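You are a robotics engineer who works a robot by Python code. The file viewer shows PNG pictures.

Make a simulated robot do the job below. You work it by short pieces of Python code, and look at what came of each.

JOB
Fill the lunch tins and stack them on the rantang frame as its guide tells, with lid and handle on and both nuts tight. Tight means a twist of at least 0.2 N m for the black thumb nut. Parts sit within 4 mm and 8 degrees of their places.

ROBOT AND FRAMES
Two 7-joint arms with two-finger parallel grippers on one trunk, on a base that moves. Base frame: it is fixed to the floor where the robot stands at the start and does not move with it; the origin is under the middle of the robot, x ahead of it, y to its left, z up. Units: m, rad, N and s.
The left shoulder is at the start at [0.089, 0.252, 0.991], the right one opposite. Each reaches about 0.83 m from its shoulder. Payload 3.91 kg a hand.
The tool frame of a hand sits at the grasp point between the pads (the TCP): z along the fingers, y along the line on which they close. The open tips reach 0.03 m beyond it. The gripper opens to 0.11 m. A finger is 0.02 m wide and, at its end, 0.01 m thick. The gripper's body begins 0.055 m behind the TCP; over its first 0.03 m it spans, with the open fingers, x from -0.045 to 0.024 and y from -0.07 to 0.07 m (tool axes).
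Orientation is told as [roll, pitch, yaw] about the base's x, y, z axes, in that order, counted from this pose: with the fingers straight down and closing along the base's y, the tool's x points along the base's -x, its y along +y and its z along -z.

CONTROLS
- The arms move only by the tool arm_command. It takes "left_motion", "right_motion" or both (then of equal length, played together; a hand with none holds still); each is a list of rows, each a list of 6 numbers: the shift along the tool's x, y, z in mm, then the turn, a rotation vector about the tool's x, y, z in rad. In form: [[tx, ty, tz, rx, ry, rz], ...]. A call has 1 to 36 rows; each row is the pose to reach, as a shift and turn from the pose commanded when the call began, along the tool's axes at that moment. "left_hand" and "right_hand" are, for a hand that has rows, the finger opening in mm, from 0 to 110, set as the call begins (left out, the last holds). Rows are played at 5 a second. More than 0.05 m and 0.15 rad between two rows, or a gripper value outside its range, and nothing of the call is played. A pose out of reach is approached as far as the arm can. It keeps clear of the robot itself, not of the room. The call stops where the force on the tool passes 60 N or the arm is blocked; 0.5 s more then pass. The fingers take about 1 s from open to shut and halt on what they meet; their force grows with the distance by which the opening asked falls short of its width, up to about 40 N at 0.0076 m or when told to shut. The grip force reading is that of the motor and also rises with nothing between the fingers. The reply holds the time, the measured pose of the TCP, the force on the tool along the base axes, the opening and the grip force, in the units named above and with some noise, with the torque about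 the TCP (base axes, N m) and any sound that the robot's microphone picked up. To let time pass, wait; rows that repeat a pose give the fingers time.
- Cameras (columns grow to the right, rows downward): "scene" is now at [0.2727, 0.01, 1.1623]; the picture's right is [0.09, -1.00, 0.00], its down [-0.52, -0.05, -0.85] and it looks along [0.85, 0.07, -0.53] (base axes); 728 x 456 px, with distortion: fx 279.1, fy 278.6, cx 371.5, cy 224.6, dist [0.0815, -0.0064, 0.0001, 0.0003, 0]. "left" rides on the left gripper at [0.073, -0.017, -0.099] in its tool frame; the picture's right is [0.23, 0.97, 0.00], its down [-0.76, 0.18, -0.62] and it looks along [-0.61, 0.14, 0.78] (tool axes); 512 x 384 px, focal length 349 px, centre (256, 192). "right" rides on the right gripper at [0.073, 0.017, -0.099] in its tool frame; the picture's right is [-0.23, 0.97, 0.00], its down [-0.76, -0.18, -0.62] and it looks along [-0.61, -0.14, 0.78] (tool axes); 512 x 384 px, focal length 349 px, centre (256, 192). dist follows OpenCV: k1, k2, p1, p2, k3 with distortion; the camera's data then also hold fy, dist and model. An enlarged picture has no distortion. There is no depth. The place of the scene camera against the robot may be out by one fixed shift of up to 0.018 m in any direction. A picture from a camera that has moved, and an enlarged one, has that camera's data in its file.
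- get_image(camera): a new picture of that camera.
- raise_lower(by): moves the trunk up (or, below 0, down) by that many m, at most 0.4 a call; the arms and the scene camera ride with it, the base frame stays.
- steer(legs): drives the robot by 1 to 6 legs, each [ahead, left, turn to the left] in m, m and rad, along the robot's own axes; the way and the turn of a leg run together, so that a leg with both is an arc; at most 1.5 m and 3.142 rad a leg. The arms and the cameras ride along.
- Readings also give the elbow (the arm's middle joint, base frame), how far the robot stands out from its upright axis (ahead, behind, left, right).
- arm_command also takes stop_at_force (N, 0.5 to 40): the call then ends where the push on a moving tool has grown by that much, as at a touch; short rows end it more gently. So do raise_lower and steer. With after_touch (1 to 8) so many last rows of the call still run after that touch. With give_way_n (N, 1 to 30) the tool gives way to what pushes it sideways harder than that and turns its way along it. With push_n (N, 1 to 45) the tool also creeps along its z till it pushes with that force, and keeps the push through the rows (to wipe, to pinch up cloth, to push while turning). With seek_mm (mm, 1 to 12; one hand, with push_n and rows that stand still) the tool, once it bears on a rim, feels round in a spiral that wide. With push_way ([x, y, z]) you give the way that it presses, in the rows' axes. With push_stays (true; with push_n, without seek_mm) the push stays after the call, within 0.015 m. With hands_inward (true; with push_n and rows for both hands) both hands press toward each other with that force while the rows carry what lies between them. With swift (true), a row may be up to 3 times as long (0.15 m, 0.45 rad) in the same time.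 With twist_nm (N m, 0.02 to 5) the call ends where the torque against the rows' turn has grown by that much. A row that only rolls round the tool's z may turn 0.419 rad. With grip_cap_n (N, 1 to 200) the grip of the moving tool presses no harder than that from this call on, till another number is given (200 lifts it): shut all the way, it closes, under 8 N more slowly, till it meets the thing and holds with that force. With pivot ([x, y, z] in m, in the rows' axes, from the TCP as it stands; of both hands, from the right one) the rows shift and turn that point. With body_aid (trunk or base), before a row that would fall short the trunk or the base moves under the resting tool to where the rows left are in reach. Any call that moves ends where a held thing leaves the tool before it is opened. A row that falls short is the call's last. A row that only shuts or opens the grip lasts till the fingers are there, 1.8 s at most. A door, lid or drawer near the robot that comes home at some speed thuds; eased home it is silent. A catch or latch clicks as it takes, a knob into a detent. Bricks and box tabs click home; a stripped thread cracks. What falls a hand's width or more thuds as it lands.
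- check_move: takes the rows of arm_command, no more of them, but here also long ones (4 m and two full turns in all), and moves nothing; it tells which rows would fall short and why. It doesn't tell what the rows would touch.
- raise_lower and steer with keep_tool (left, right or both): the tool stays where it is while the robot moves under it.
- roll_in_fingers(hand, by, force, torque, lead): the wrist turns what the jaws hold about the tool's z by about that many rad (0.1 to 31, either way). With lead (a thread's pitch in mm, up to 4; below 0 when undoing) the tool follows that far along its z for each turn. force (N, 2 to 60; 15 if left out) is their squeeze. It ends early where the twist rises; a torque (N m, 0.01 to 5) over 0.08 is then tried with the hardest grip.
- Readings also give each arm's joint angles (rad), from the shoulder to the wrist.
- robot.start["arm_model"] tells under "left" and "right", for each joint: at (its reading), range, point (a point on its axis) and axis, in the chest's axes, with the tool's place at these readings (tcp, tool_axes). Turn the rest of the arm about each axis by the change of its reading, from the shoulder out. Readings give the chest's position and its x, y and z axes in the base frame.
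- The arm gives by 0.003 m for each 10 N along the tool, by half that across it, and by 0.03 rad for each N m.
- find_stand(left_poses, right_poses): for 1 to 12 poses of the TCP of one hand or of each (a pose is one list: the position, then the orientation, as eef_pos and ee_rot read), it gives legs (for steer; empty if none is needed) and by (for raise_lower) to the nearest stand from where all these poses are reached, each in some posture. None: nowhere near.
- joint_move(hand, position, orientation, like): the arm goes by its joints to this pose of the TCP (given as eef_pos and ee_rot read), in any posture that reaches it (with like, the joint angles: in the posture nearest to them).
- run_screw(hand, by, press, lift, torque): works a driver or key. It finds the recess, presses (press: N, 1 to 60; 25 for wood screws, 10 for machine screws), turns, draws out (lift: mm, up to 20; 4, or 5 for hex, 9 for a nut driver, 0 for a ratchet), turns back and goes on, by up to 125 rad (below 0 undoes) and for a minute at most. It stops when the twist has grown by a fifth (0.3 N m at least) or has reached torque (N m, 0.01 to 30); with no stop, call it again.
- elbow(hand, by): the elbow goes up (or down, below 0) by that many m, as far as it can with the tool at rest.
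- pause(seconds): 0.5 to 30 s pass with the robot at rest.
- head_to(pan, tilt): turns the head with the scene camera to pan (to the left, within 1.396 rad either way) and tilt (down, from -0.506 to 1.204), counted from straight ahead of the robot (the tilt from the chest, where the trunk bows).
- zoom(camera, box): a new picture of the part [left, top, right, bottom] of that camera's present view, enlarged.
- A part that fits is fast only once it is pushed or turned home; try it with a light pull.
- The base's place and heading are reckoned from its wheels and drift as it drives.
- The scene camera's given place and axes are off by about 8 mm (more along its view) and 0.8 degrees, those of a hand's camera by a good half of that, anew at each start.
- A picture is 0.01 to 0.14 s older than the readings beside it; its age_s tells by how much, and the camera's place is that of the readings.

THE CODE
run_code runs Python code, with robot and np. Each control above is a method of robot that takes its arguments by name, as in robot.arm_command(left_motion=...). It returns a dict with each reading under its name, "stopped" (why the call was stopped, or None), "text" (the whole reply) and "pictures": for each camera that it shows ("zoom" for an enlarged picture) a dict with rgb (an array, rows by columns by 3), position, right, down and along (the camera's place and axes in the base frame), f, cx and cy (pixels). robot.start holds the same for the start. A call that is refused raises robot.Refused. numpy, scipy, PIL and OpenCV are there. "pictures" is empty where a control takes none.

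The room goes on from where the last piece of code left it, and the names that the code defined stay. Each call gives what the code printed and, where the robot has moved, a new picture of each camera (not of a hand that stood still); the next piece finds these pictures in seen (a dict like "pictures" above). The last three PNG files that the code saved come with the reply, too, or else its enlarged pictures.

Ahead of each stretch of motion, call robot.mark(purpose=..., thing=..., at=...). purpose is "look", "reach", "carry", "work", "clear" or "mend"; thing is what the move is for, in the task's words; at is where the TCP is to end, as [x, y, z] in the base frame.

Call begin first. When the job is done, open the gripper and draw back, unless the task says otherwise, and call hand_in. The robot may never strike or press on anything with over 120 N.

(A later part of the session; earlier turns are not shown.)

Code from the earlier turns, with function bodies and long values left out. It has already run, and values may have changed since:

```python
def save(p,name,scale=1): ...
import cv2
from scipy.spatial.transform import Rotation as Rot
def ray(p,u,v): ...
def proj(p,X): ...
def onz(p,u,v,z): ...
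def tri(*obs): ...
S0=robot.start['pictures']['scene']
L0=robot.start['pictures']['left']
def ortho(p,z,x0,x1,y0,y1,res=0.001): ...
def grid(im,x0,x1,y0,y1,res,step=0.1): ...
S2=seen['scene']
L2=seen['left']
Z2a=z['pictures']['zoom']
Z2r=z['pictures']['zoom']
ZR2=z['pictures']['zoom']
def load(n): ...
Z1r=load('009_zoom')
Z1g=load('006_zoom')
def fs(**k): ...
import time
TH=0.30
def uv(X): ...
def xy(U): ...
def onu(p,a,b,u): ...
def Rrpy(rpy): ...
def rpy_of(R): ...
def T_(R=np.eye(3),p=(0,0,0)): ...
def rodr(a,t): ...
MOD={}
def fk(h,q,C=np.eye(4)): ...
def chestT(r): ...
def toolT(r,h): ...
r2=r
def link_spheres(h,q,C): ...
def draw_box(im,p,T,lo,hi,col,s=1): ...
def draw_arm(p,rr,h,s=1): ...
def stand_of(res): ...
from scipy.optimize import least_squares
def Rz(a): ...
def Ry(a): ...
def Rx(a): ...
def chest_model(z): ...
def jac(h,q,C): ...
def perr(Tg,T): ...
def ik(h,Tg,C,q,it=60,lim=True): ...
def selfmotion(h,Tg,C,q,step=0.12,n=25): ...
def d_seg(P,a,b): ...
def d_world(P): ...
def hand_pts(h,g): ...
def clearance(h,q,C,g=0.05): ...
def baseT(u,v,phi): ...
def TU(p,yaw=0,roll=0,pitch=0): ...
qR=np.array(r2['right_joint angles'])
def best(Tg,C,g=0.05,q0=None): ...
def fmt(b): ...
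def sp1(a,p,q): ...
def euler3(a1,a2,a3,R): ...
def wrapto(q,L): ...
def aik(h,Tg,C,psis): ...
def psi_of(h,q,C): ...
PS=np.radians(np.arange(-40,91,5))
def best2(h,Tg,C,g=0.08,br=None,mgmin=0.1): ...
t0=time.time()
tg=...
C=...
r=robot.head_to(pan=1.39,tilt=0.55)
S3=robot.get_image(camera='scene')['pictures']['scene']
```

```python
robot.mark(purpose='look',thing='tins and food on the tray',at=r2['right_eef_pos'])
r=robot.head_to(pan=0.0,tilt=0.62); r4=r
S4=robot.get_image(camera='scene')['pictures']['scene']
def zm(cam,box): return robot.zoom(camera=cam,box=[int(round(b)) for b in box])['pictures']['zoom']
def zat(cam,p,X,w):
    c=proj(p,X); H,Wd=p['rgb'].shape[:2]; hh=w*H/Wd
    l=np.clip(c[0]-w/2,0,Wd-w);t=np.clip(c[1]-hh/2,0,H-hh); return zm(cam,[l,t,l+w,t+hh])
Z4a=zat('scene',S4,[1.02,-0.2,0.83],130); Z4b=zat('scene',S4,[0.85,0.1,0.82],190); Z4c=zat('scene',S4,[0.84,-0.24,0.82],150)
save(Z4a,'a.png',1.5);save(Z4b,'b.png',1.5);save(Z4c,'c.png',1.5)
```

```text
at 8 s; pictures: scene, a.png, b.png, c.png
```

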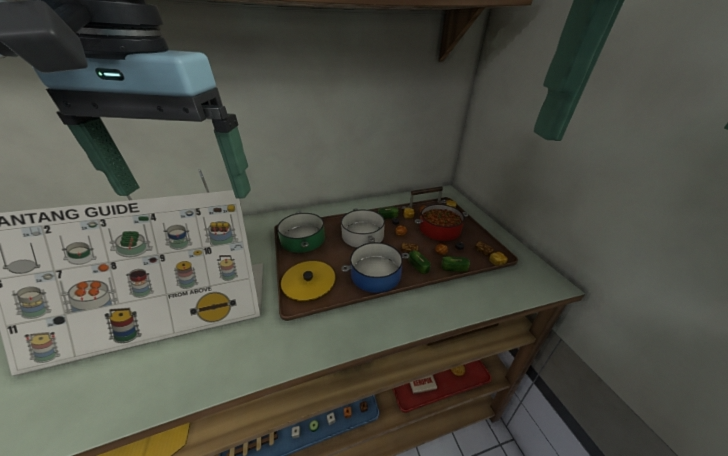

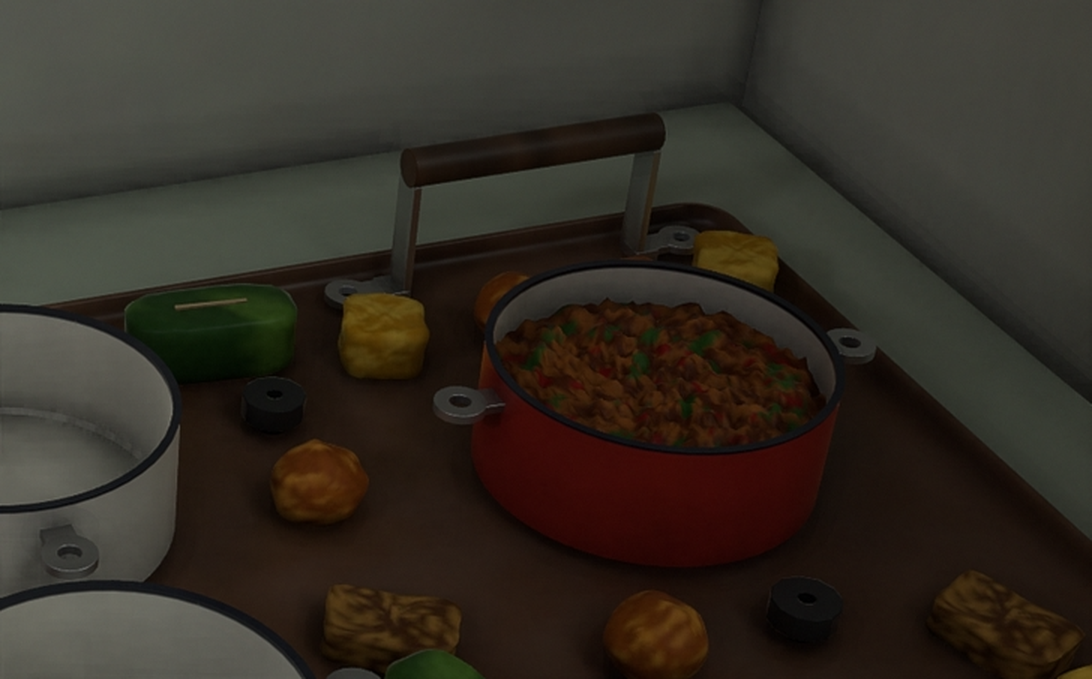

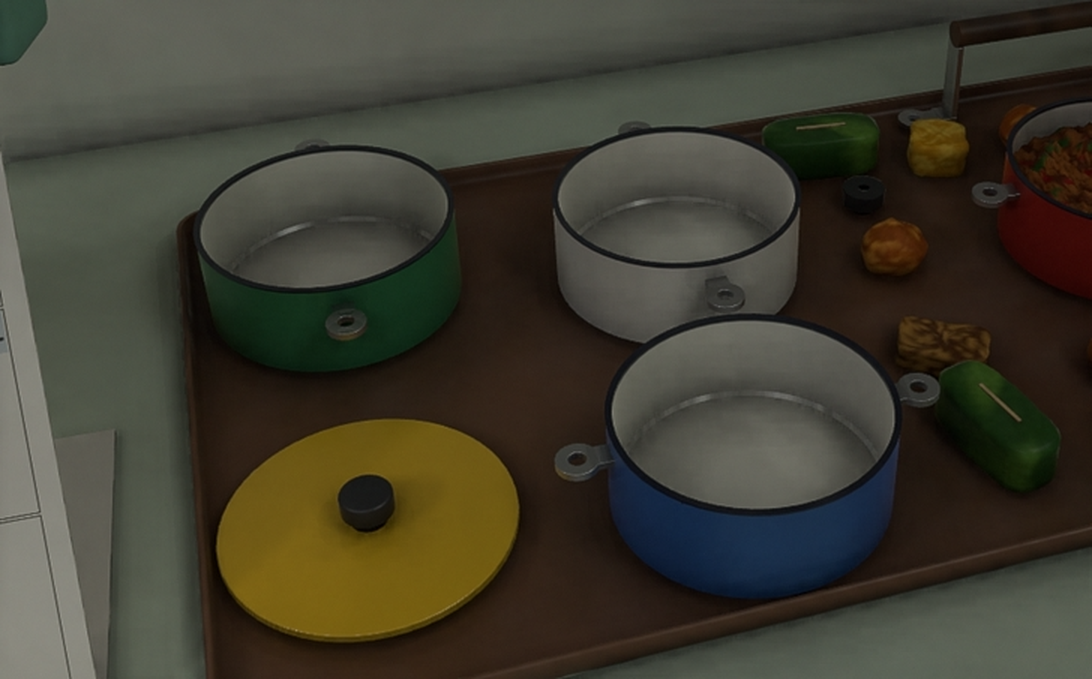

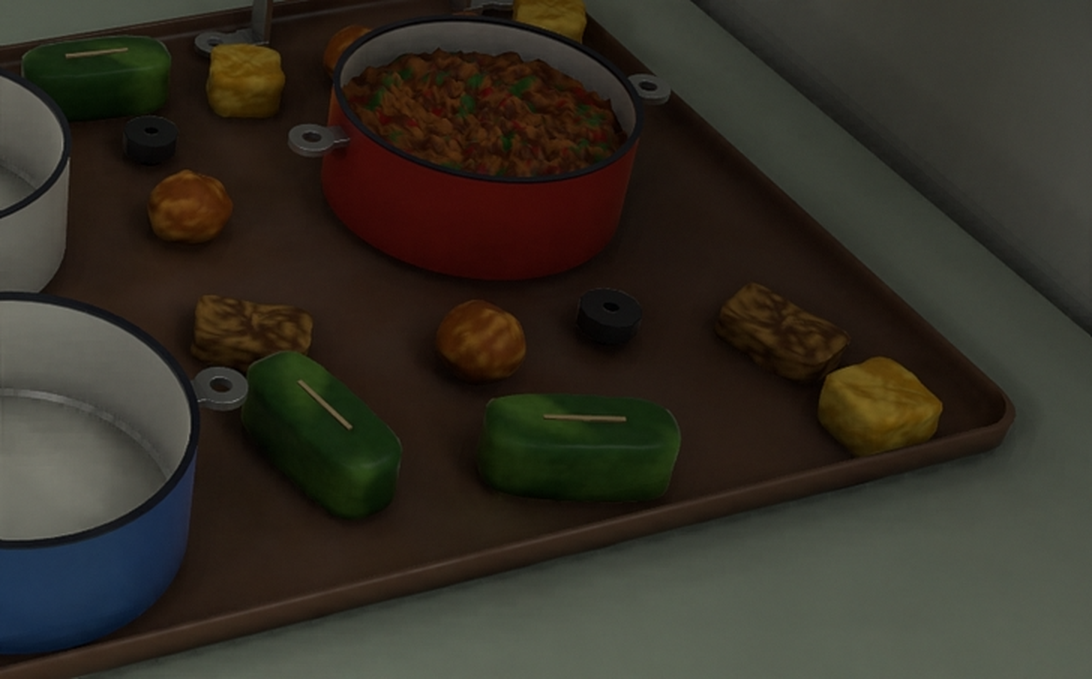

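```python
Z4g=zm('scene',[0,185,290,380]); Z4g1=zm('scene',[0,195,150,290]); Z4g2=zm('scene',[130,160,280,260]); Z4g3=zm('scene',[120,250,280,350]); Z4g4=zm('scene',[0,280,160,380])
ZL2a=zm('left',[265,70,400,171]);ZL2b=zm('left',[380,65,512,164]);ZL2c=zm('left',[270,160,405,261]); ZL2d=zm('left',[70,90,270,240])
Z4f=zm('scene',[170,90,290,210]); Z4h=zm('scene',[400,0,640,150])
save(Z4g2,'a.png',1.5); save(Z4h,'b.png',1.5)
def card_frame(BL,BR,TL):
    BL,BR,TL=map(np.array,(BL,BR,TL)); ex=(BR-BL)/np.linalg.norm(BR-BL); ey=TL-BL; ey-=ex*(ex@ey); ey/=np.linalg.norm(ey); return T_(np.c_[ex,ey,np.cross(ex,ey)],BL)
CARD=card_frame([0.5022, 0.6739, 0.80],[0.6138, 0.2648, 0.80],[0.655,0.716,1.052])
CRES=0.0005; CW,CH=900,640
def card_pts(px):  # template px -> card coords
    px=np.atleast_2d(px); return np.c_[px[:,0]*CRES-0.01,0.31-px[:,1]*CRES,np.zeros(len(px))]
def rectify(p,CT):
    gx,gy=np.meshgrid(np.arange(CW),np.arange(CH)); P=card_pts(np.c_[gx.ravel(),gy.ravel()])@CT[:3,:3].T+CT[:3,3]
    w=proj(p,P).astype(np.float32); w[((P-p['position'])@p['along'])<0.02]=-99
    return cv2.remap(np.asarray(p['rgb']),w[:,0].reshape(CH,CW),w[:,1].reshape(CH,CW),cv2.INTER_CUBIC)
save(np.vstack([np.hstack([rectify(Z4g,CARD),rectify(Z2a,CARD)]),np.hstack([rectify(Z1g,CARD),rectify(L2,CARD)])]),'c.png',0.85)
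```

```text
at 8 s; pictures: a.png, b.png, c.png
```

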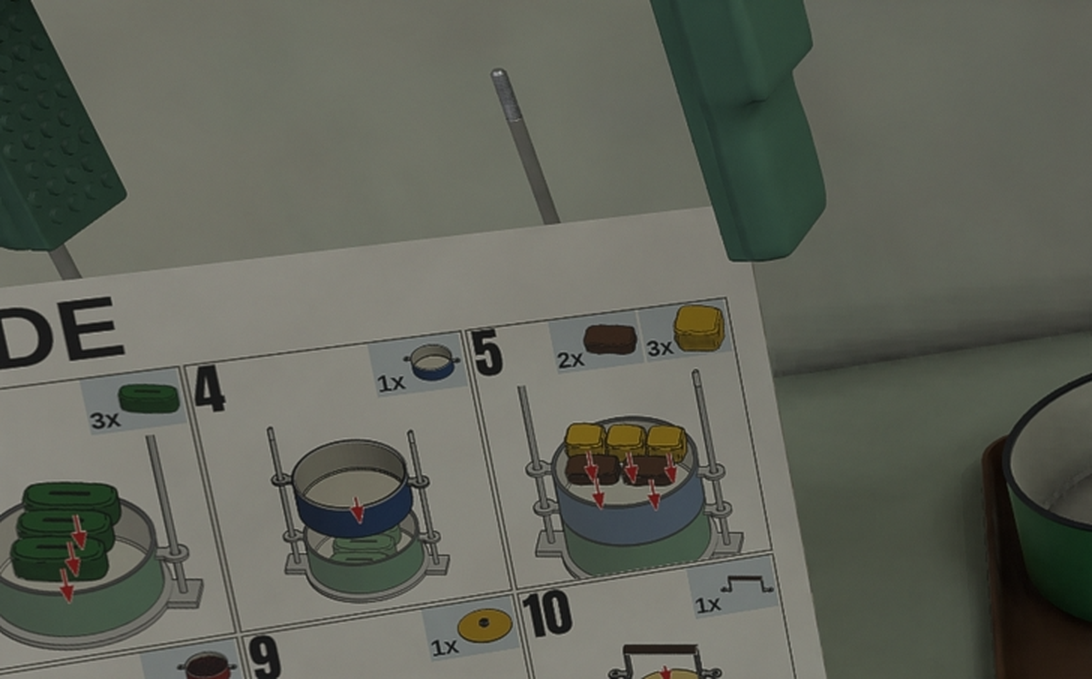

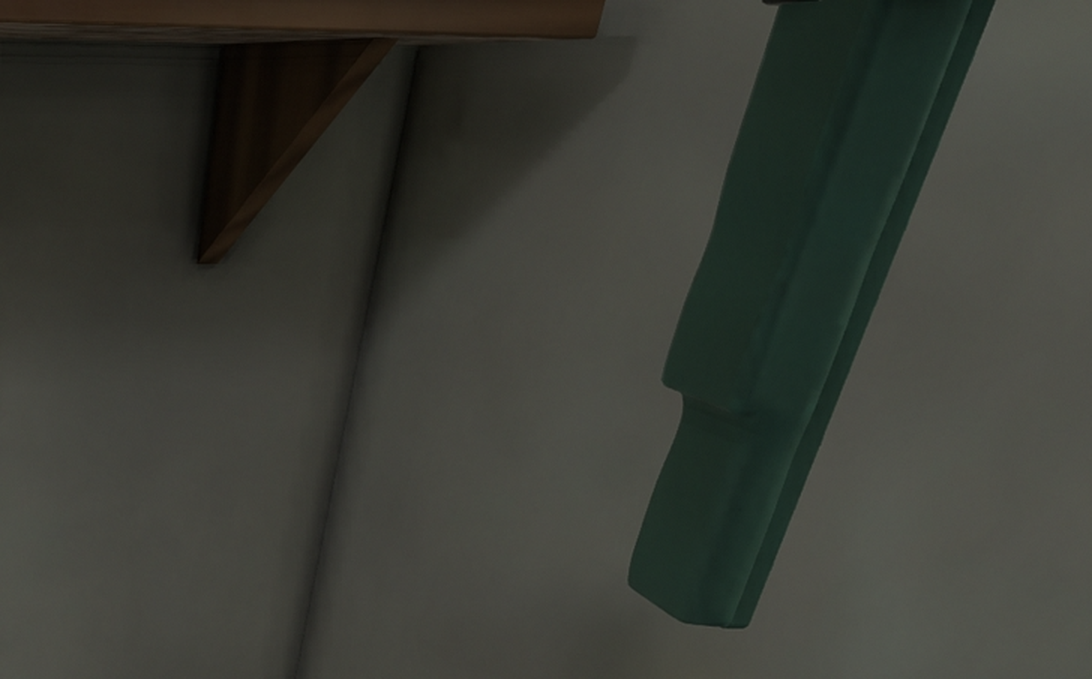

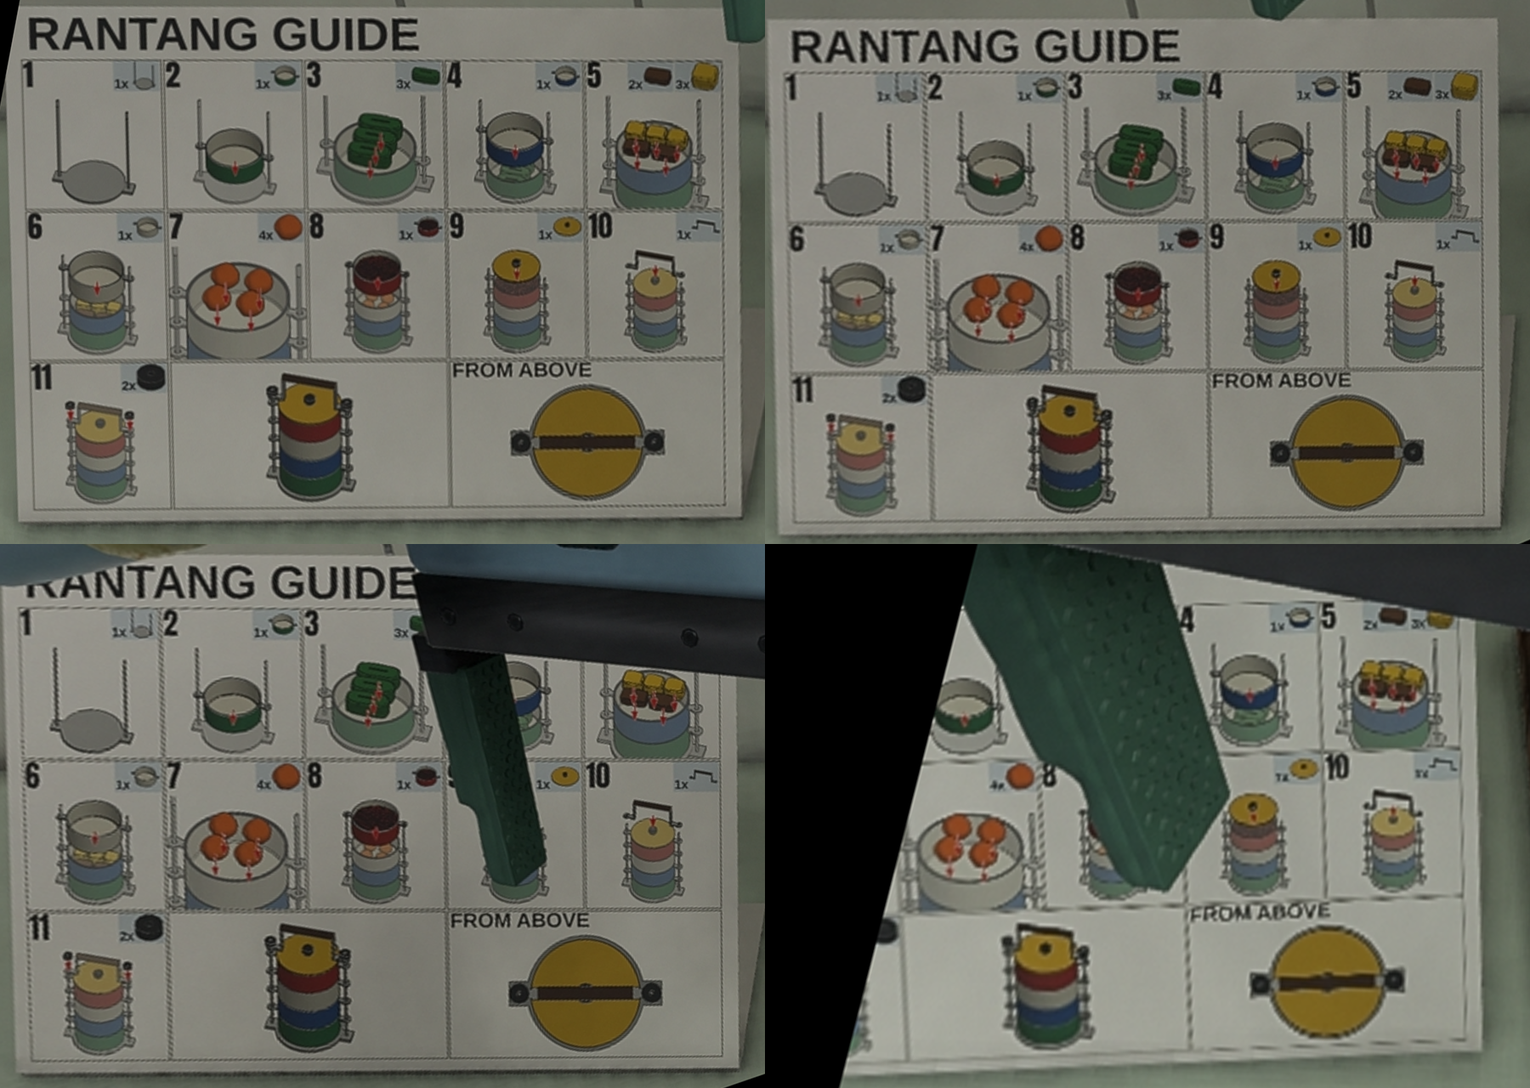

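```python
def gray(a): return cv2.cvtColor(np.asarray(a),cv2.COLOR_RGB2GRAY).astype(np.float32)
# template from Z2a through its four corners -> 0.42 x 0.297
src=np.float32([[197,41],[574.5,122],[498.5,436],[137,293.5]])
def c2px(c): c=np.atleast_2d(c); return np.c_[(c[:,0]+0.01)/CRES,(0.31-c[:,1])/CRES]
Hc=cv2.getPerspectiveTransform(src,np.float32(c2px([[0,.297],[.42,.297],[.42,0],[0,0]])))
TEMPL=cv2.warpPerspective(Z2a['rgb'],Hc,(CW,CH),flags=cv2.INTER_CUBIC)
TG=cv2.GaussianBlur(gray(TEMPL),(0,0),1.5)
mask=np.zeros((CH,CW),np.uint8); mask[50:595,45:835]=1
KP=cv2.goodFeaturesToTrack(TG,110,0.05,32,mask=mask,blockSize=15)[:,0].round().astype(int); print(len(KP))
def match_card(p,CT,search=30,half=22,thr=0.8):
    G=cv2.GaussianBlur(gray(rectify(p,CT)),(0,0),1.5); Gp=cv2.copyMakeBorder(G,100,100,100,100,cv2.BORDER_CONSTANT,value=0)
    def one(k,c,s):
        x,y=k; t=TG[y-half:y+half+1,x-half:x+half+1]; cx,cy=int(round(c[0]))+100,int(round(c[1]))+100
        if min(cx,cy)-half-s<0: return None
        w=Gp[cy-half-s:cy+half+s+1,cx-half-s:cx+half+s+1]
        if w.shape!=(2*(half+s)+1,)*2: return None
        m=cv2.matchTemplate(w,t,cv2.TM_CCOEFF_NORMED); _,mx,_,(i,j)=cv2.minMaxLoc(m)
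        if mx<thr or i in(0,2*s) or j in(0,2*s): return None
        di=0.5*(m[j,i-1]-m[j,i+1])/(m[j,i-1]-2*mx+m[j,i+1]); dj=0.5*(m[j-1,i]-m[j+1,i])/(m[j-1,i]-2*mx+m[j+1,i])
        return (cx-100+i-s+di,cy-100+j-s+dj)
    res=[(n,one(k,k,search)) for n,k in enumerate(KP)]; res=[(n,x) for n,x in res if x is not None]
    if len(res)<6: return [],None
    A=np.float32([KP[n] for n,x in res]);B=np.float32([x for n,x in res])
    Hh,inl=cv2.findHomography(A,B,cv2.RANSAC,1.6)
    if Hh is None: return [],None
    ids=[n for (n,x),k in zip(res,inl.ravel()) if k]; B=B[inl.ravel()>0]
    px=np.atleast_2d(proj(p,card_pts(B)@CT[:3,:3].T+CT[:3,3])); H_,W_=p['rgb'].shape[:2]
    ok=(px[:,0]>15)&(px[:,1]>15)&(px[:,0]<W_-15)&(px[:,1]<H_-15)
    return [i for i,o in zip(ids,ok) if o],px[ok]
Z0g=load('003_zoom'); Z0t=load('002_zoom')
PICS=[('scene','S0',Z0g),('scene','S1',Z1g),('scene','S1',load('007_zoom')),('scene','S1',load('008_zoom')),('scene','S2',Z2a),('scene','S3',S3),('scene','S4',Z4g),('scene','S4',Z4g1),('scene','S4',Z4g2),('scene','S4',Z4g3),('scene','S4',Z4g4),('left','L0',L0),('left','L2',L2),('left','L4',ZL2a),('left','L4',ZL2b),('left','L4',ZL2c)]
M_={}
for i,(c,g,p) in enumerate(PICS):
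    ids,px=match_card(p,CARD,search=45); M_[i]=(ids,px); print(c,g,len(ids))
```

```text
110
scene S0 56
scene S1 93
scene S1 34
scene S1 52
scene S2 110
scene S3 104
scene S4 110
scene S4 38
scene S4 21
scene S4 32
scene S4 35
left L0 7
left L2 53
left L4 15
left L4 17
left L4 19
at 8 s; pictures: none, as the robot has not moved
```

```python
ZRf1=zm('right',[70,140,170,215]); ZRf2=zm('right',[360,85,460,160]); ZLf1=zm('left',[55,65,155,140]); ZLf2=zm('left',[360,128,460,203])
def mark_pts(p,X,s=1,col=(255,0,0),im=None):
    if im is None: im=cv2.resize(np.asarray(p['rgb']),None,fx=s,fy=s,interpolation=cv2.INTER_CUBIC).copy()
    for w in np.atleast_2d(proj(p,X)):
        w=(w+0.5)*s-0.5
        if np.abs(w).max()<1e4: cv2.drawMarker(im,tuple(w.round().astype(int)),col,cv2.MARKER_CROSS,12,1)
    return im
def tips(rr,h):
    T=toolT(rr,h);g=rr[h+'_grip_width']/2
    return np.array([[x,y,0.03] for y in(-g,g) for x in(-.01,.01)])@T[:3,:3].T+T[:3,3]
save(np.vstack([np.hstack([mark_pts(ZRf1,tips(r4,'right')),mark_pts(ZRf2,tips(r4,'right'))]),np.hstack([mark_pts(ZLf1,tips(r4,'left')),mark_pts(ZLf2,tips(r4,'left'))])]),'a.png',1.3)
save(ZL2d,'b.png',2)
print(proj(ZRf1,tips(r4,'right')),proj(ZRf2,tips(r4,'right')))
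```

```text
[[ 389.86704078  204.46250855]
 [ 289.9178189    17.3585062 ]
 [1634.48027881  -40.68309643]
 [1635.44721512 -271.62514617]] [[-1094.93295922   486.06250855]
 [-1194.8821811    298.9585062 ]
 [  149.68027881   240.91690357]
 [  150.64721512     9.97485383]]
at 8 s; pictures: a.png, b.png
```

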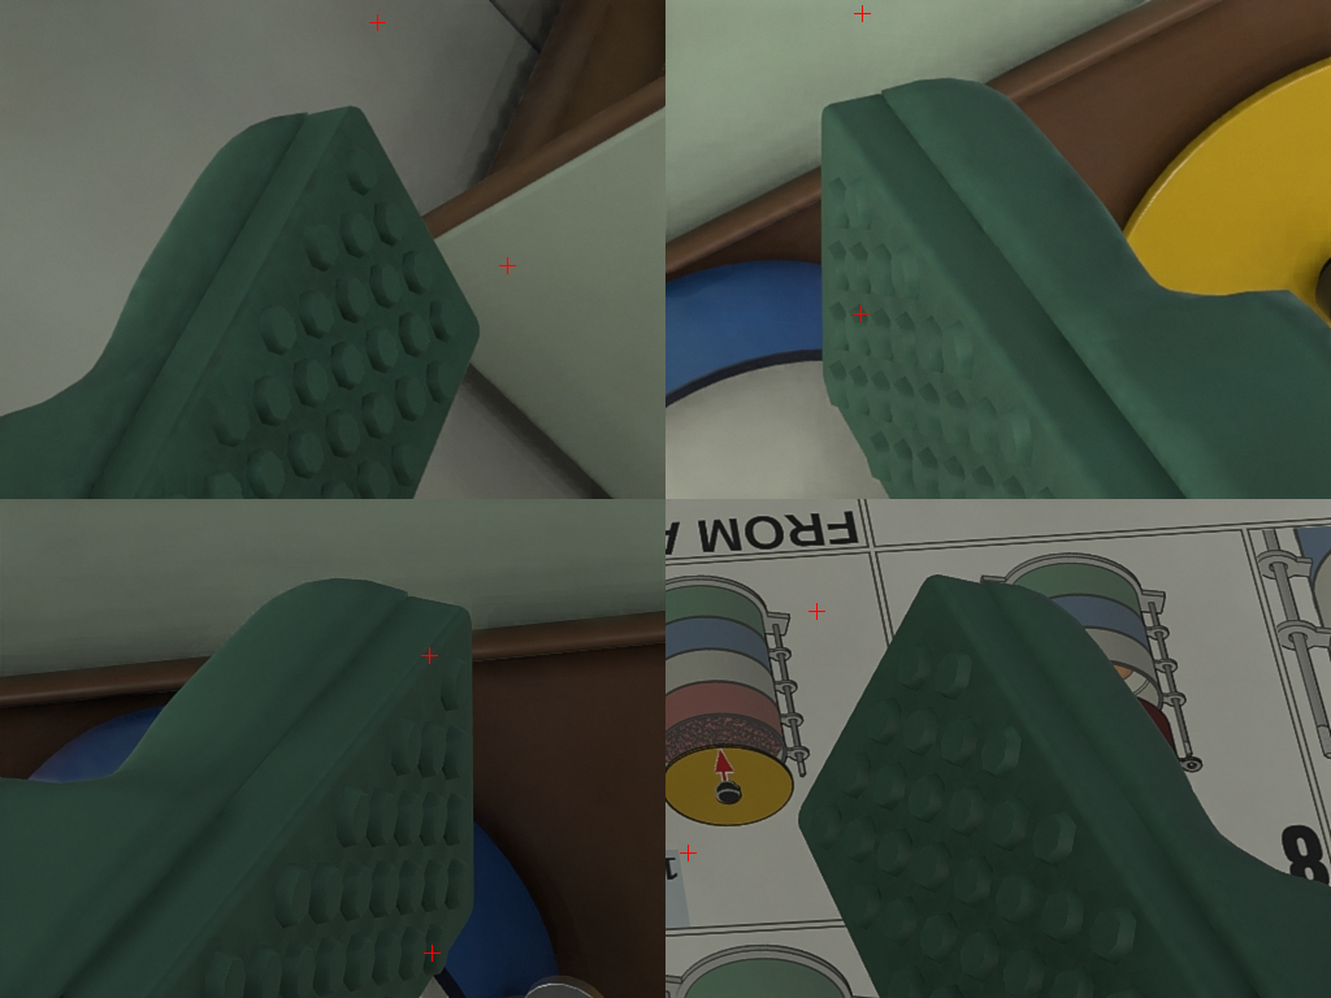

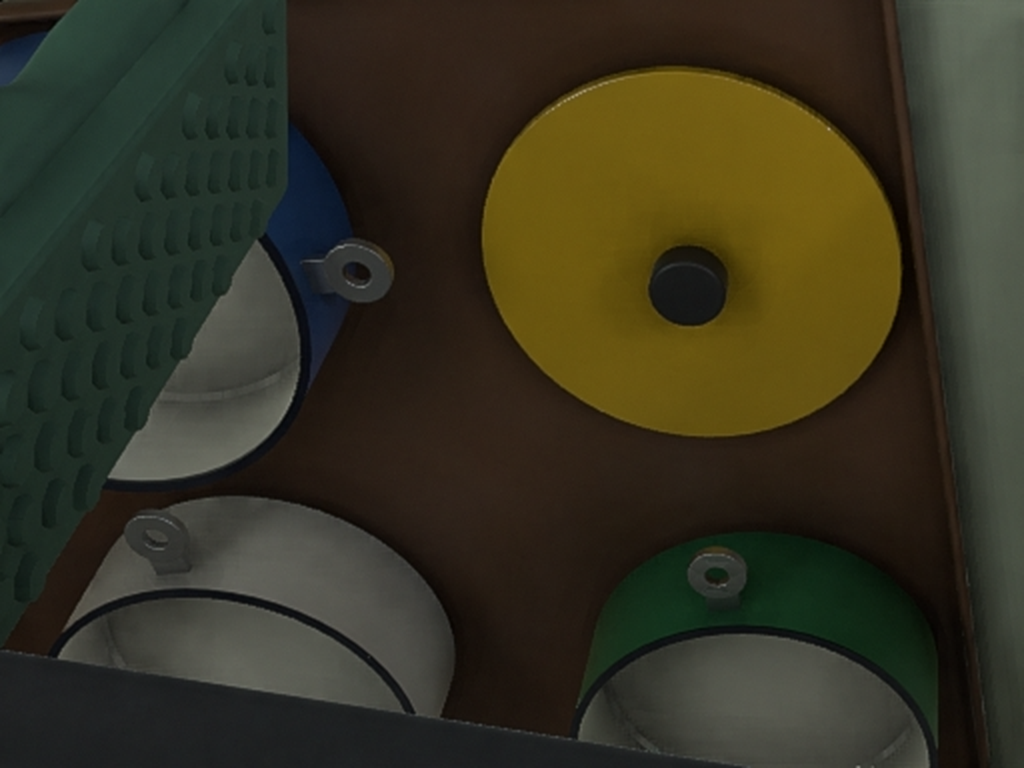

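```python
from scipy.sparse import lil_matrix
Z2t=load('018_zoom')
def unrot(u,v): return (511-(u+.5)/1.5+.5,383-(v+.5)/1.5+.5)
def sc(u,v,s): return ((u+.5)/s-.5,(v+.5)/s-.5)
OBS=[]  # (cam,group,stance,pic,kind,id,px,sigma_px)
def add_card(cam,g,st,p,ids,px):
    D=np.linalg.norm(CARD[:3,3]+0.2*CARD[:3,0]+0.15*CARD[:3,1]-p['position'])
    for i,w in zip(ids,px): OBS.append((cam,g,st,p,'card',i,np.array(w),max(0.35,p['f']*0.0003/D)))
def add_pts(cam,g,st,p,d,f=lambda u,v:(u,v),sig=0.9):
    for k,w in d.items(): OBS.append((cam,g,st,p,'pt',k,np.array(f(*w),float),sig))
def add_tip(cam,g,st,p,rr,h,sx,sy,w,sig=3): OBS.append((cam,g,st,p,'tip',(toolT(rr,h),rr[h+'_grip_width']/2,sx,sy),np.array(w,float),sig))
for i,(c,g,p) in enumerate(PICS):
    if len(M_[i][0])>10: add_card(c,g,0,p,*M_[i])
f15=lambda u,v:sc(u,v,1.5)
add_pts('scene','S4',0,Z4b,dict(blueL=(577,459),blueR=(920,387),whiteF=(725,294),greenF=(346,322),redL=(990,192),nut1=(863,187),knob=(367,490)),f15)
add_pts('scene','S4',0,Z4a,dict(redL=(460,402),redR=(851,343),nut1=(274,394),nut2=(807,598),whiteF=(69,552),hL=(345,291),hR=(683,238),tC1=(176,307),tC2=(247,300)),f15)
add_pts('scene','S4',0,Z4c,dict(blueR=(222,386),redL=(311,137),redR=(648,86),nut1=(151,131),nut2=(611,307),tA1=(299,382),tA2=(351,428),tB1=(545,417),tB2=(626,419)),f15)
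add_pts('scene','S0',0,Z0t,dict(blueL=(213,241),blueR=(381,221),whiteF=(286,183),greenF=(109,185),redL=(410,152),nut1=(348,156),nut2=(524,211),knob=(110,253),tA1=(409,229),tA2=(429,241),tB1=(504,241),tB2=(539,243)))
add_pts('scene','S2',0,Z2t,dict(blueL=(254,225),blueR=(516,313),whiteF=(378,181),greenF=(147,91),redL=(612,215),nut1=(495,161),knob=(129,177),hL=(549,134),tA1=(568,336),tA2=(600,379),tC1=(457,108),tC2=(494,116)))
add_pts('right','R2',0,ZR2,dict(blueR=(318,361),whiteF=(174,306),redL=(373,177),nut1=(289,174),nut2=(547,251),redR=(564,107),tA1=(369,341),tA2=(398,368),tB1=(504,337),tB2=(547,331)),unrot)
add_pts('left','L4',0,ZL2d,dict(blueL=(359,272),whiteF=(156,538),greenF=(717,574),knob=(687,292)),lambda u,v:sc(u,v,2))
add_pts('scene','S4',0,Z4g2,dict(rodR=(498,70)),f15); add_pts('scene','S2',0,Z2r,dict(rodL=(148,82),rodR=(620,175))); add_pts('scene','S1',0,Z1r,dict(rodL=(338,282)))
for p,h,sx,sy,w in [(ZRf1,'right',1,-1,(274,81)),(ZRf1,'right',-1,-1,(370,254.6)),(ZRf2,'right',1,1,(120.3,80)),(ZRf2,'right',-1,1,(122,294)),(ZLf1,'left',1,-1,(361.5,83.7)),(ZLf1,'left',-1,-1,(364,321)),(ZLf2,'left',1,1,(205,57.5)),(ZLf2,'left',-1,1,(101,246))]:
    add_tip(h,None,0,p,r4,h,sx,sy,w,3)
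for p,g,rr,h,sx,sy,w,sg in [(Z2r,'S2',r2,'left',1,1,(411,328),3),(Z2r,'S2',r2,'left',-1,1,(481,289),3),(Z4g2,'S4',r4,'left',1,1,f15(52,251),2),(Z4g2,'S4',r4,'left',-1,1,f15(127,197),2),(Z4g2,'S4',r4,'left',1,-1,f15(730,260),2),(Z4h,'S4',r4,'right',1,1,f15(748,628),2),(Z0g,'S0',robot.start,'left',1,1,(215,272),1.5),(Z0g,'S0',robot.start,'left',-1,1,(251,251),1.5),(Z0g,'S0',robot.start,'left',1,-1,(447,286),1.5),(Z1g,'S1',robot.start,'left',1,1,(417,268),1.5),(Z1g,'S1',robot.start,'left',-1,1,(438,259),1.5)]:
    add_tip('scene',g,0,p,rr,h,sx,sy,w,sg)
PAR={}  # name -> value
SIG={}
def need(k,v,s,mean=None):
    if k not in PAR: PAR[k]=np.array(v,float); SIG[k]=(np.array(s,float)*np.ones(len(PAR[k])),np.array(v if mean is None else mean,float))
need('scene',np.zeros(6),[.008,.008,.012,.014,.014,.014]); need('left',np.zeros(6),[.005]*3+[.008]*3); need('right',np.zeros(6),[.005]*3+[.008]*3)
need('shift',np.zeros(3),.008); need('pad',[0.01,0,0.03],[.0007,.0007,.0007])
need('card',np.r_[CARD[:3,3],Rot.from_matrix(CARD[:3,:3]).as_rotvec()],[1]*6)
STANCE_H={0:0.0}
def stT(s): return T_(Rz(s[2]),(s[0],s[1],0))
def camT(p):
    R=np.c_[p['right'],p['down'],p['along']]; U_,_,V_=np.linalg.svd(R); return T_(U_@V_,p['position'])
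def corrected(p,cam,st=0,g=None,P=None):
    P=PAR if P is None else P
    T=camT(p)@T_(Rot.from_rotvec(P[cam][3:]).as_matrix(),P[cam][:3])
    if cam=='scene': T[:3,3]+=Rz(STANCE_H.get(st,STANCE_H.get('now',0)))@P['shift']
    if g is not None and ('g',g) in P: T=T@T_(Rot.from_rotvec(P[('g',g)][3:]).as_matrix(),P[('g',g)][:3])
    if ('st',st) in P: T=stT(P[('st',st)])@T
    q=dict(p); q.update(position=T[:3,3],right=T[:3,0],down=T[:3,1],along=T[:3,2]); return q
def solve_ba(free=None,obs=None,verbose=True):
    obs=OBS if obs is None else obs
    for o in obs:
        if o[1] is not None: need(('g',o[1]),np.zeros(6),[.0004]*3+[.0008]*3)
        if o[2]!=0: need(('st',o[2]),np.zeros(3),[.05,.05,.05])
        if o[4]=='card': need(('k',o[5]),card_pts(KP[o[5]])[0,:2],.0007)
    for k in set(o[5] for o in obs if o[4]=='pt'):
        if ('p',k) not in PAR:
            oo=[(corrected(o[3],o[0],o[2]),*o[6]) for o in obs if o[4]=='pt' and o[5]==k]
            X=tri(*oo)[0] if np.ptp([o[0]['position'] for o in oo],axis=0).max()>0.03 else onz(*oo[0],0.81)
            need(('p',k),X,[1,1,0.05])
    groups={}
    for o in obs: groups.setdefault((id(o[3]),o[0],o[1],o[2]),[]).append(o)
    def deps(o):
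        d=[o[0]]+(['shift'] if o[0]=='scene' else [])+([('g',o[1])] if o[1] is not None else [])+([('st',o[2])] if o[2]!=0 else [])
        return d+{'card':lambda:['card',('k',o[5])],'pt':lambda:[('p',o[5])],'tip':lambda:['pad']}[o[4]]()
    order=[o for gg in groups.values() for o in gg]
    keys=list(dict.fromkeys(k for o in order for k in deps(o)))
    if free is not None: keys=[k for k in keys if free(k)]
    off={};n=0
    for k in keys: off[k]=slice(n,n+len(PAR[k])); n+=len(PAR[k])
    def unpack(x):
        P=dict(PAR)
        for k in keys: P[k]=x[off[k]]
        return P
    def res(x):
        P=unpack(x); CT=T_(Rot.from_rotvec(P['card'][3:]).as_matrix(),P['card'][:3]); out=[]
        for gg in groups.values():
            o=gg[0]; q=corrected(o[3],o[0],o[2],o[1],P); X=[]
            for o in gg:
                if o[4]=='card': X.append(CT[:3,:2]@P[('k',o[5])]+CT[:3,3])
                elif o[4]=='pt': X.append(P[('p',o[5])])
                else:
                    T,g,sx,sy=o[5]; T=T if o[2]==0 else stT(P[('st',o[2])])@T; X.append((T@[sx*P['pad'][0],sy*(g+P['pad'][1]),P['pad'][2],1])[:3])
            out.append(((np.atleast_2d(proj(q,X))-[o[6] for o in gg])/np.array([o[7] for o in gg])[:,None]).ravel())
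        out+= [(P[k]-SIG[k][1])/SIG[k][0] for k in keys]
        return np.concatenate(out)
    x=np.concatenate([PAR[k] for k in keys]); m=2*len(order)
    Sp=lil_matrix((m+n,n),dtype=int)
    for i,o in enumerate(order):
        for k in deps(o):
            if k in off: Sp[2*i:2*i+2,off[k]]=1
    for j in range(n): Sp[m+j,j]=1
    from scipy.optimize._numdiff import approx_derivative,group_columns
    Sp=Sp.tocsr(); gc=group_columns(Sp)
    for it in range(8):
        r0=res(x); J=approx_derivative(res,x,method='2-point',abs_step=1e-6,f0=r0,sparsity=(Sp,gc)).toarray()
        w=np.ones(len(r0)); e=np.repeat(np.hypot(r0[0:m:2],r0[1:m:2]),2); w[:m]=1/np.maximum(1,e/2.5) if it>0 else 1
        Hh=J.T@(J*w[:,None]); dx=-np.linalg.solve(Hh,J.T@(w*r0)); x=x+dx
        if np.abs(dx).max()<1e-5: break
    PAR.update(unpack(x)); r0=res(x); cov=np.sqrt(np.diag(np.linalg.inv(Hh))); e=np.hypot(r0[0:m:2],r0[1:m:2])
    global SD; SD={k:cov[off[k]] for k in keys}
    if verbose:
        print('rms',np.sqrt(np.mean(e**2)).round(2),'n',len(e),'bad',[(o[1],o[4],o[5] if o[4]!='tip' else o[5][2:],round(x_,1)) for o,x_ in zip(order,e) if x_>4][:15])
        for k in keys:
            if isinstance(k,str) and k!='card' or k[0]=='st': print(k,(PAR[k]*1000).round(1),'+-',(SD[k]*1000).round(1))
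t0=time.time(); solve_ba(); print(time.time()-t0)
CARD=T_(Rot.from_rotvec(PAR['card'][3:]).as_matrix(),PAR['card'][:3])
for c in ([0,0],[.42,0],[0,.297],[.42,.297]): print('card',uv((CARD@[*c,0,1])[:3]))
for k in PAR:
    if k[0]=='p' and not isinstance(k,str): print(k[1],uv(PAR[k]),(SD[k]*1000).round(1))
```

```text
rms 0.64 n 875 bad [('S0', 'tip', (1, 1), np.float64(4.3))]
scene [ -2.4   0.5  -6.6   4.7   1.6 -13.4] +- [0.6 3.6 2.3 0.8 1.6 1. ]
shift [ 8.4  9.1 -0. ] +- [0.7 0.9 4.2]
pad [ 9.7  0.8 30. ] +- [0.1 0.2 0.7]
left [-3.9  1.8  4.5  1.1 -8.   6.8] +- [0.3 0.5 0.7 1.3 1.5 1.3]
right [ 1.1 -4.  -3.   3.   4.7  2.3] +- [0.4 0.5 0.8 1.7 1.8 1.9]
2.2761683464050293
card [0.6809 0.4948 0.8051]
card [0.6765 0.0748 0.8075]
card [0.8298 0.4947 1.0621]
card [0.8254 0.0747 1.0645]
tC2 [ 1.014  -0.3821  0.826 ] [11.7  1.8  7.3]
redL [ 0.8805 -0.421   0.851 ] [3.5 1.1 2.4]
tA2 [ 0.7098 -0.3618  0.8372] [2.4 1.  2.2]
rodL [0.9891 0.3491 1.0557] [1.6 1.4 1. ]
hL [ 1.0246 -0.434   0.8155] [12.2  2.4  7.5]
tA1 [ 0.7436 -0.3559  0.8333] [2.6 1.  2.3]
whiteF [ 0.8266 -0.2435  0.854 ] [1.7 0.8 1.5]
blueL [ 0.7264 -0.1414  0.8536] [1.4 0.6 1.6]
tB2 [ 0.6843 -0.4676  0.8378] [2.6 1.3 2.4]
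rodR [0.9844 0.177  1.0556] [4.9 2.8 2.4]
nut1 [ 0.9569 -0.3737  0.8138] [4.1 1.1 2.8]
knob [ 0.7544 -0.0453  0.8326] [1.5 0.7 1.7]
redR [ 0.8742 -0.5928  0.8527] [5.9 2.3 3.9]
tB1 [ 0.698 -0.44   0.834] [2.7 1.2 2.4]
tC1 [ 0.9879 -0.3394  0.8442] [10.9  1.4  6.8]
greenF [ 0.8584 -0.0495  0.8531] [2.  0.9 1.8]
hR [ 1.0328 -0.6108  0.8101] [85.8 25.7 49.8]
nut2 [ 0.7649 -0.5131  0.8213] [3.3 1.5 2.7]
blueR [ 0.7288 -0.314   0.8544] [2.3 0.8 2.1]
at 8 s; pictures: none, as the robot has not moved
```

```python
cS4=corrected(S4,'scene',0,'S4');cS2=corrected(S2,'scene',0,'S2');cS0=corrected(S0,'scene',0,'S0');cS3=corrected(S3,'scene',0,'S3')
c4a,c4b,c4c,c4h=[corrected(p,'scene',0,'S4') for p in(Z4a,Z4b,Z4c,Z4h)]; c2t=corrected(Z2t,'scene',0,'S2'); cR2=corrected(ZR2,'right',0,'R2'); cL2d=corrected(ZL2d,'left',0,'L4'); c0t=corrected(Z0t,'scene',0,'S0')
ZT=0.803
print('table FR',uv(onz(cS4,584,294,ZT)),uv(onz(cS0,719,294,ZT)),'back corner',uv(onz(c4a,*f15(735,103),ZT)),'back edge',uv(onz(c4b,*f15(10,162),ZT)), 'front',uv(onz(cS4,0,452,ZT)),uv(onz(cS0,0,440,ZT)))
print('bracket foot',[uv(x) for x in tri((c4h,*f15(205,264)),(cS0,493,1))[:1]])
for u in(0.9,0.93,0.96): print('shelf corner',onu(c4h,*f15(597,38),u),onu(cS2,145,56,u),onu(cS3,407,44,u))
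print('shelf left corner',tri((cS2,145,56),(cS3,407,44)))
print('bracket top at wall',onu(c4h,*f15(220,47),1.135),onu(c4h,*f15(205,264),1.135))
def circ(c,r,n=72):
    t=np.linspace(0,2*np.pi,n); return np.array(c)+r*np.c_[np.cos(t),np.sin(t),0*t]
def poly(im,p,X,s=1,col=(255,0,0),closed=False):
    w=(np.atleast_2d(proj(p,X))+.5)*s-.5
    if np.abs(w).max()<2e4: cv2.polylines(im,[(w*16).round().astype(np.int32)],closed,col,1,cv2.LINE_AA,4)
def big(p,s,gain=1.0): return np.clip(cv2.resize(np.asarray(p['rgb']),None,fx=s,fy=s,interpolation=cv2.INTER_CUBIC).astype(float)*gain,0,255).astype(np.uint8)
def bil(G,w): return cv2.remap(G,w[...,0].astype(np.float32),w[...,1].astype(np.float32),cv2.INTER_LINEAR,borderValue=np.nan)
def ridge_pts(p,X,search=6,sign=-1):
    """darkest line near the projected closed curve X"""
    G=cv2.GaussianBlur(gray(p['rgb']),(0,0),1.0); w=proj(p,X); t=np.roll(w,-1,0)-np.roll(w,1,0); n=np.c_[t[:,1],-t[:,0]]; n/=np.linalg.norm(n,axis=1)[:,None]
    s=np.arange(-search,search+.01,.25); v=bil(G,w[:,None]+s[None,:,None]*n[:,None]); out=[]
    for i in range(len(w)):
        if np.isnan(v[i]).any(): continue
        j=np.argmin(v[i]); 
        if 3<j<len(s)-4 and min(v[i][:j].max(),v[i][j:].max())-v[i][j]>8: out.append(w[i]+s[j]*n[i])
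    return np.array(out)
def fit_rim(pics,c,r,fix_z=None,fix_r=None):
    x=np.r_[c,r]
    for se in(9,5,3):
        pts=[ridge_pts(p,circ(x[:3],x[3],121)[:-1],se) for p in pics]
        def f(x):
            o=[]
            for p,w in zip(pics,pts):
                for a in w: o.append(np.linalg.norm(onz(p,*a,x[2])[:2]-x[:2])-x[3])
            if fix_z: o.append((x[2]-fix_z)*100)
            if fix_r: o.append((x[3]-fix_r)*100)
            return np.array(o)*1000
        s=least_squares(f,x,loss='cauchy',f_scale=0.6); x=s.x
    return x,np.median(np.abs(s.fun)),len(s.fun)
bc=(PAR[('p','blueL')]+PAR[('p','blueR')])/2; rc=(PAR[('p','redL')]+PAR[('p','redR')])/2
RIM={}
for n,c,pp in [('blue',bc+[0,0,.008],[c4b,c2t,cR2,cL2d,c0t]),('white',xy([0.912,-0.225,0.861]),[c4b,c2t,cR2,cL2d,c0t]),('green',xy([0.944,-0.05,0.861]),[c4b,c2t,cL2d,c0t]),('red',rc+[0,0,.008],[c4a,c4c,cR2,c0t])]:
    x,e,k=fit_rim(pp,c,0.067); RIM[n]=x; print(n,uv(x[:3]),x[3].round(4),round(e,2),k)
im=big(c4b,1.8,1.5)
for n,x in RIM.items(): poly(im,c4b,circ(x[:3],x[3]),1.8); poly(im,c4b,circ([x[0],x[1],0.806],x[3]),1.8,(255,255,0))
save(im,'a.png')
```

```text
table FR [ 0.5225 -0.7217  0.803 ] [ 0.5206 -0.718   0.803 ] back corner [ 1.1634 -0.7148  0.803 ] back edge [1.1488 0.1422 0.803 ] front [0.5415 0.4343 0.803 ] [0.5037 0.2748 0.803 ]
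bracket foot [array([ 1.172 , -0.5815,  1.2702])]
shelf corner [ 0.9    -0.6427  1.3979] [0.9    1.2442 1.4008] [0.9    1.2387 1.4012]
shelf corner [ 0.93   -0.6679  1.399 ] [0.93   1.2955 1.4015] [0.93   1.2845 1.4021]
shelf corner [ 0.96   -0.6932  1.4001] [0.96   1.3468 1.4021] [0.96   1.3304 1.4029]
shelf left corner (array([0.4785, 1.3963, 1.4002]), array([0.0001, 0.0001]))
bracket top at wall [ 1.135  -0.551   1.3964] [ 1.135  -0.5605  1.2742]
blue [ 0.7283 -0.228   0.8635] 0.0689 0.29 394
white [ 0.9115 -0.2403  0.864 ] 0.0685 0.3 350
green [ 0.9444 -0.0478  0.8631] 0.0688 0.31 319
red [ 0.8729 -0.5034  0.8643] 0.0684 0.34 139
at 8 s; pictures: a.png
```

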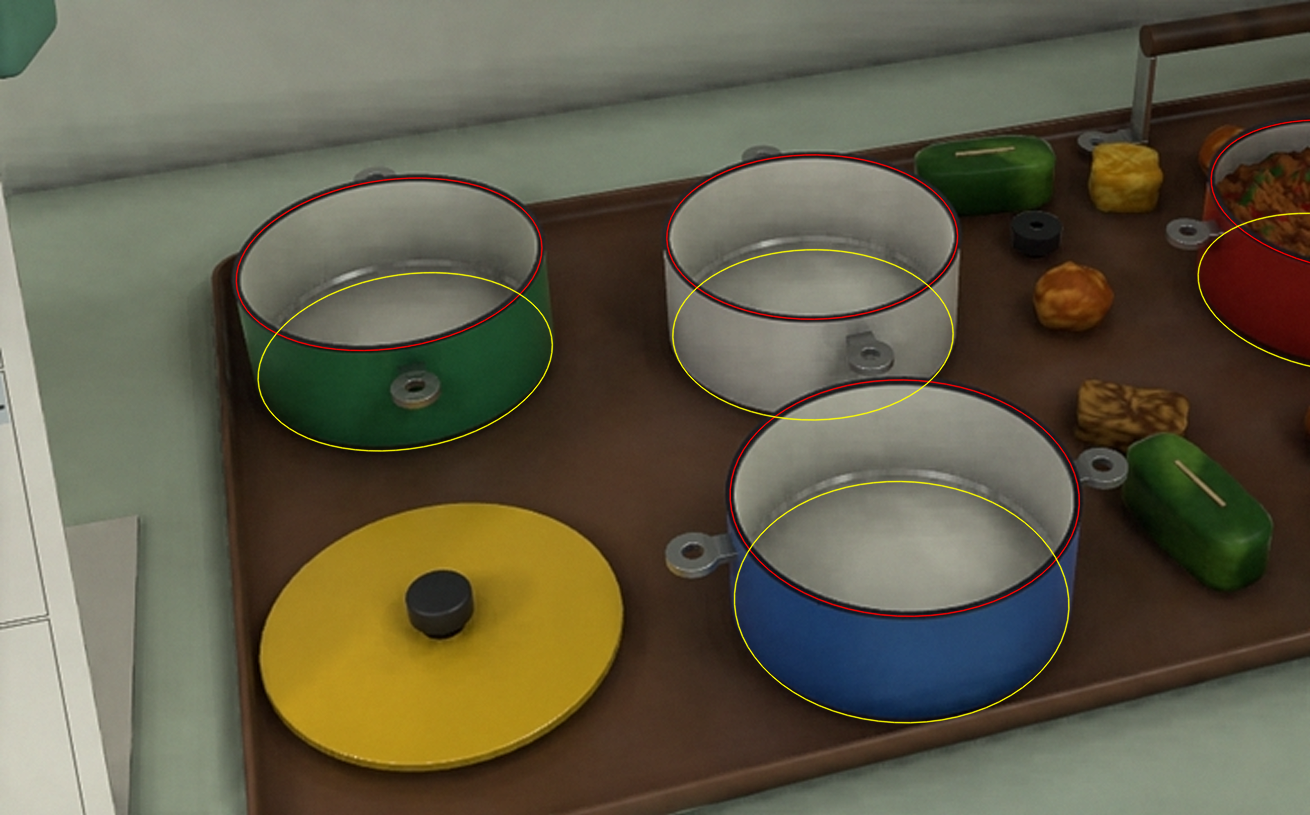

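```python
def orthoU(p,z,u0,u1,v0,v1,res=0.0004,gain=1.4,step=0.05):
    us=np.arange(u1,u0,-res); vs=np.arange(v1,v0,-res); UU,VV=np.meshgrid(us,vs,indexing='ij'); c,s=np.cos(TH),np.sin(TH)
    P=np.stack([c*UU.ravel()-s*VV.ravel(),s*UU.ravel()+c*VV.ravel(),np.full(UU.size,z)],1); w=proj(p,P).astype(np.float32); w[((P-p['position'])@p['along'])<0.01]=-99
    im=cv2.remap(np.asarray(p['rgb']),w[:,0].reshape(UU.shape),w[:,1].reshape(UU.shape),cv2.INTER_CUBIC); im=np.clip(im*float(gain),0,255).astype(np.uint8)
    if step:
        for u in np.arange(np.ceil(u0/step)*step,u1,step):
            for v in np.arange(np.ceil(v0/step)*step,v1,step): cv2.drawMarker(im,(int(round((v1-v)/res)),int(round((u1-u)/res))),(0,255,255),cv2.MARKER_CROSS,7,1)
            cv2.putText(im,'%.3f'%u,(2,int((u1-u)/res)-2),0,0.4,(255,255,255),1)
        for v in np.arange(np.ceil(v0/step)*step,v1,step): cv2.putText(im,'%.3f'%v,(int((v1-v)/res)+2,12),0,0.4,(255,255,255),1)
    return im
save(np.hstack([orthoU(c4c,0.834,0.64,0.86,-0.64,-0.32,0.0004,1.8),orthoU(cR2,0.834,0.64,0.86,-0.64,-0.32,0.0004,1.2)]),'a.png')
save(np.hstack([orthoU(c4a,0.834,0.82,1.08,-0.64,-0.32,0.0004,1.8),orthoU(c2t,0.834,0.82,1.08,-0.64,-0.32,0.0004,1.8)]),'b.png')
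def card_zoom(cam,p,st,g,x0,y0,x1,y1,res=0.0001):
    P=np.array([[x,y,0] for x in(x0,x1) for y in(y0,y1)])@CARD[:3,:3].T+CARD[:3,3]; w=proj(corrected(p,cam,st,g),P)
    lo=w.min(0)-2;hi=w.max(0)+2; z=corrected(zm(cam,[max(lo[0],0),max(lo[1],0),hi[0],hi[1]]),cam,st,g)
    gx,gy=np.meshgrid(np.arange(x0,x1,res),np.arange(y1,y0,-res)); P=np.c_[gx.ravel(),gy.ravel(),0*gx.ravel()]@CARD[:3,:3].T+CARD[:3,3]
    w=proj(z,P).astype(np.float32); im=cv2.remap(np.asarray(z['rgb']),w[:,0].reshape(gx.shape),w[:,1].reshape(gx.shape),cv2.INTER_CUBIC)
    return np.clip(im*(220/np.percentile(im,85)),0,255).astype(np.uint8)
G3=card_zoom('scene',S4,0,'S4',0.168,0.178,0.252,0.266); G5=card_zoom('scene',S4,0,'S4',0.33,0.178,0.414,0.266); G7=card_zoom('scene',S4,0,'S4',0.087,0.091,0.171,0.179)
save(np.hstack([G3,G5,G7]),'c.png',0.75)
```

```text
Traceback (most recent call last):
  File "code29", line 21, in <module>
    save(np.hstack([G3,G5,G7]),'c.png',0.75)
         ~~~~~~~~~^^^^^^^^^^^^
ValueError: all the input array dimensions except for the concatenation axis must match exactly, but along dimension 0, the array at index 0 has size 881 and the array at index 2 has size 880
at 8 s; pictures: a.png, b.png
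```

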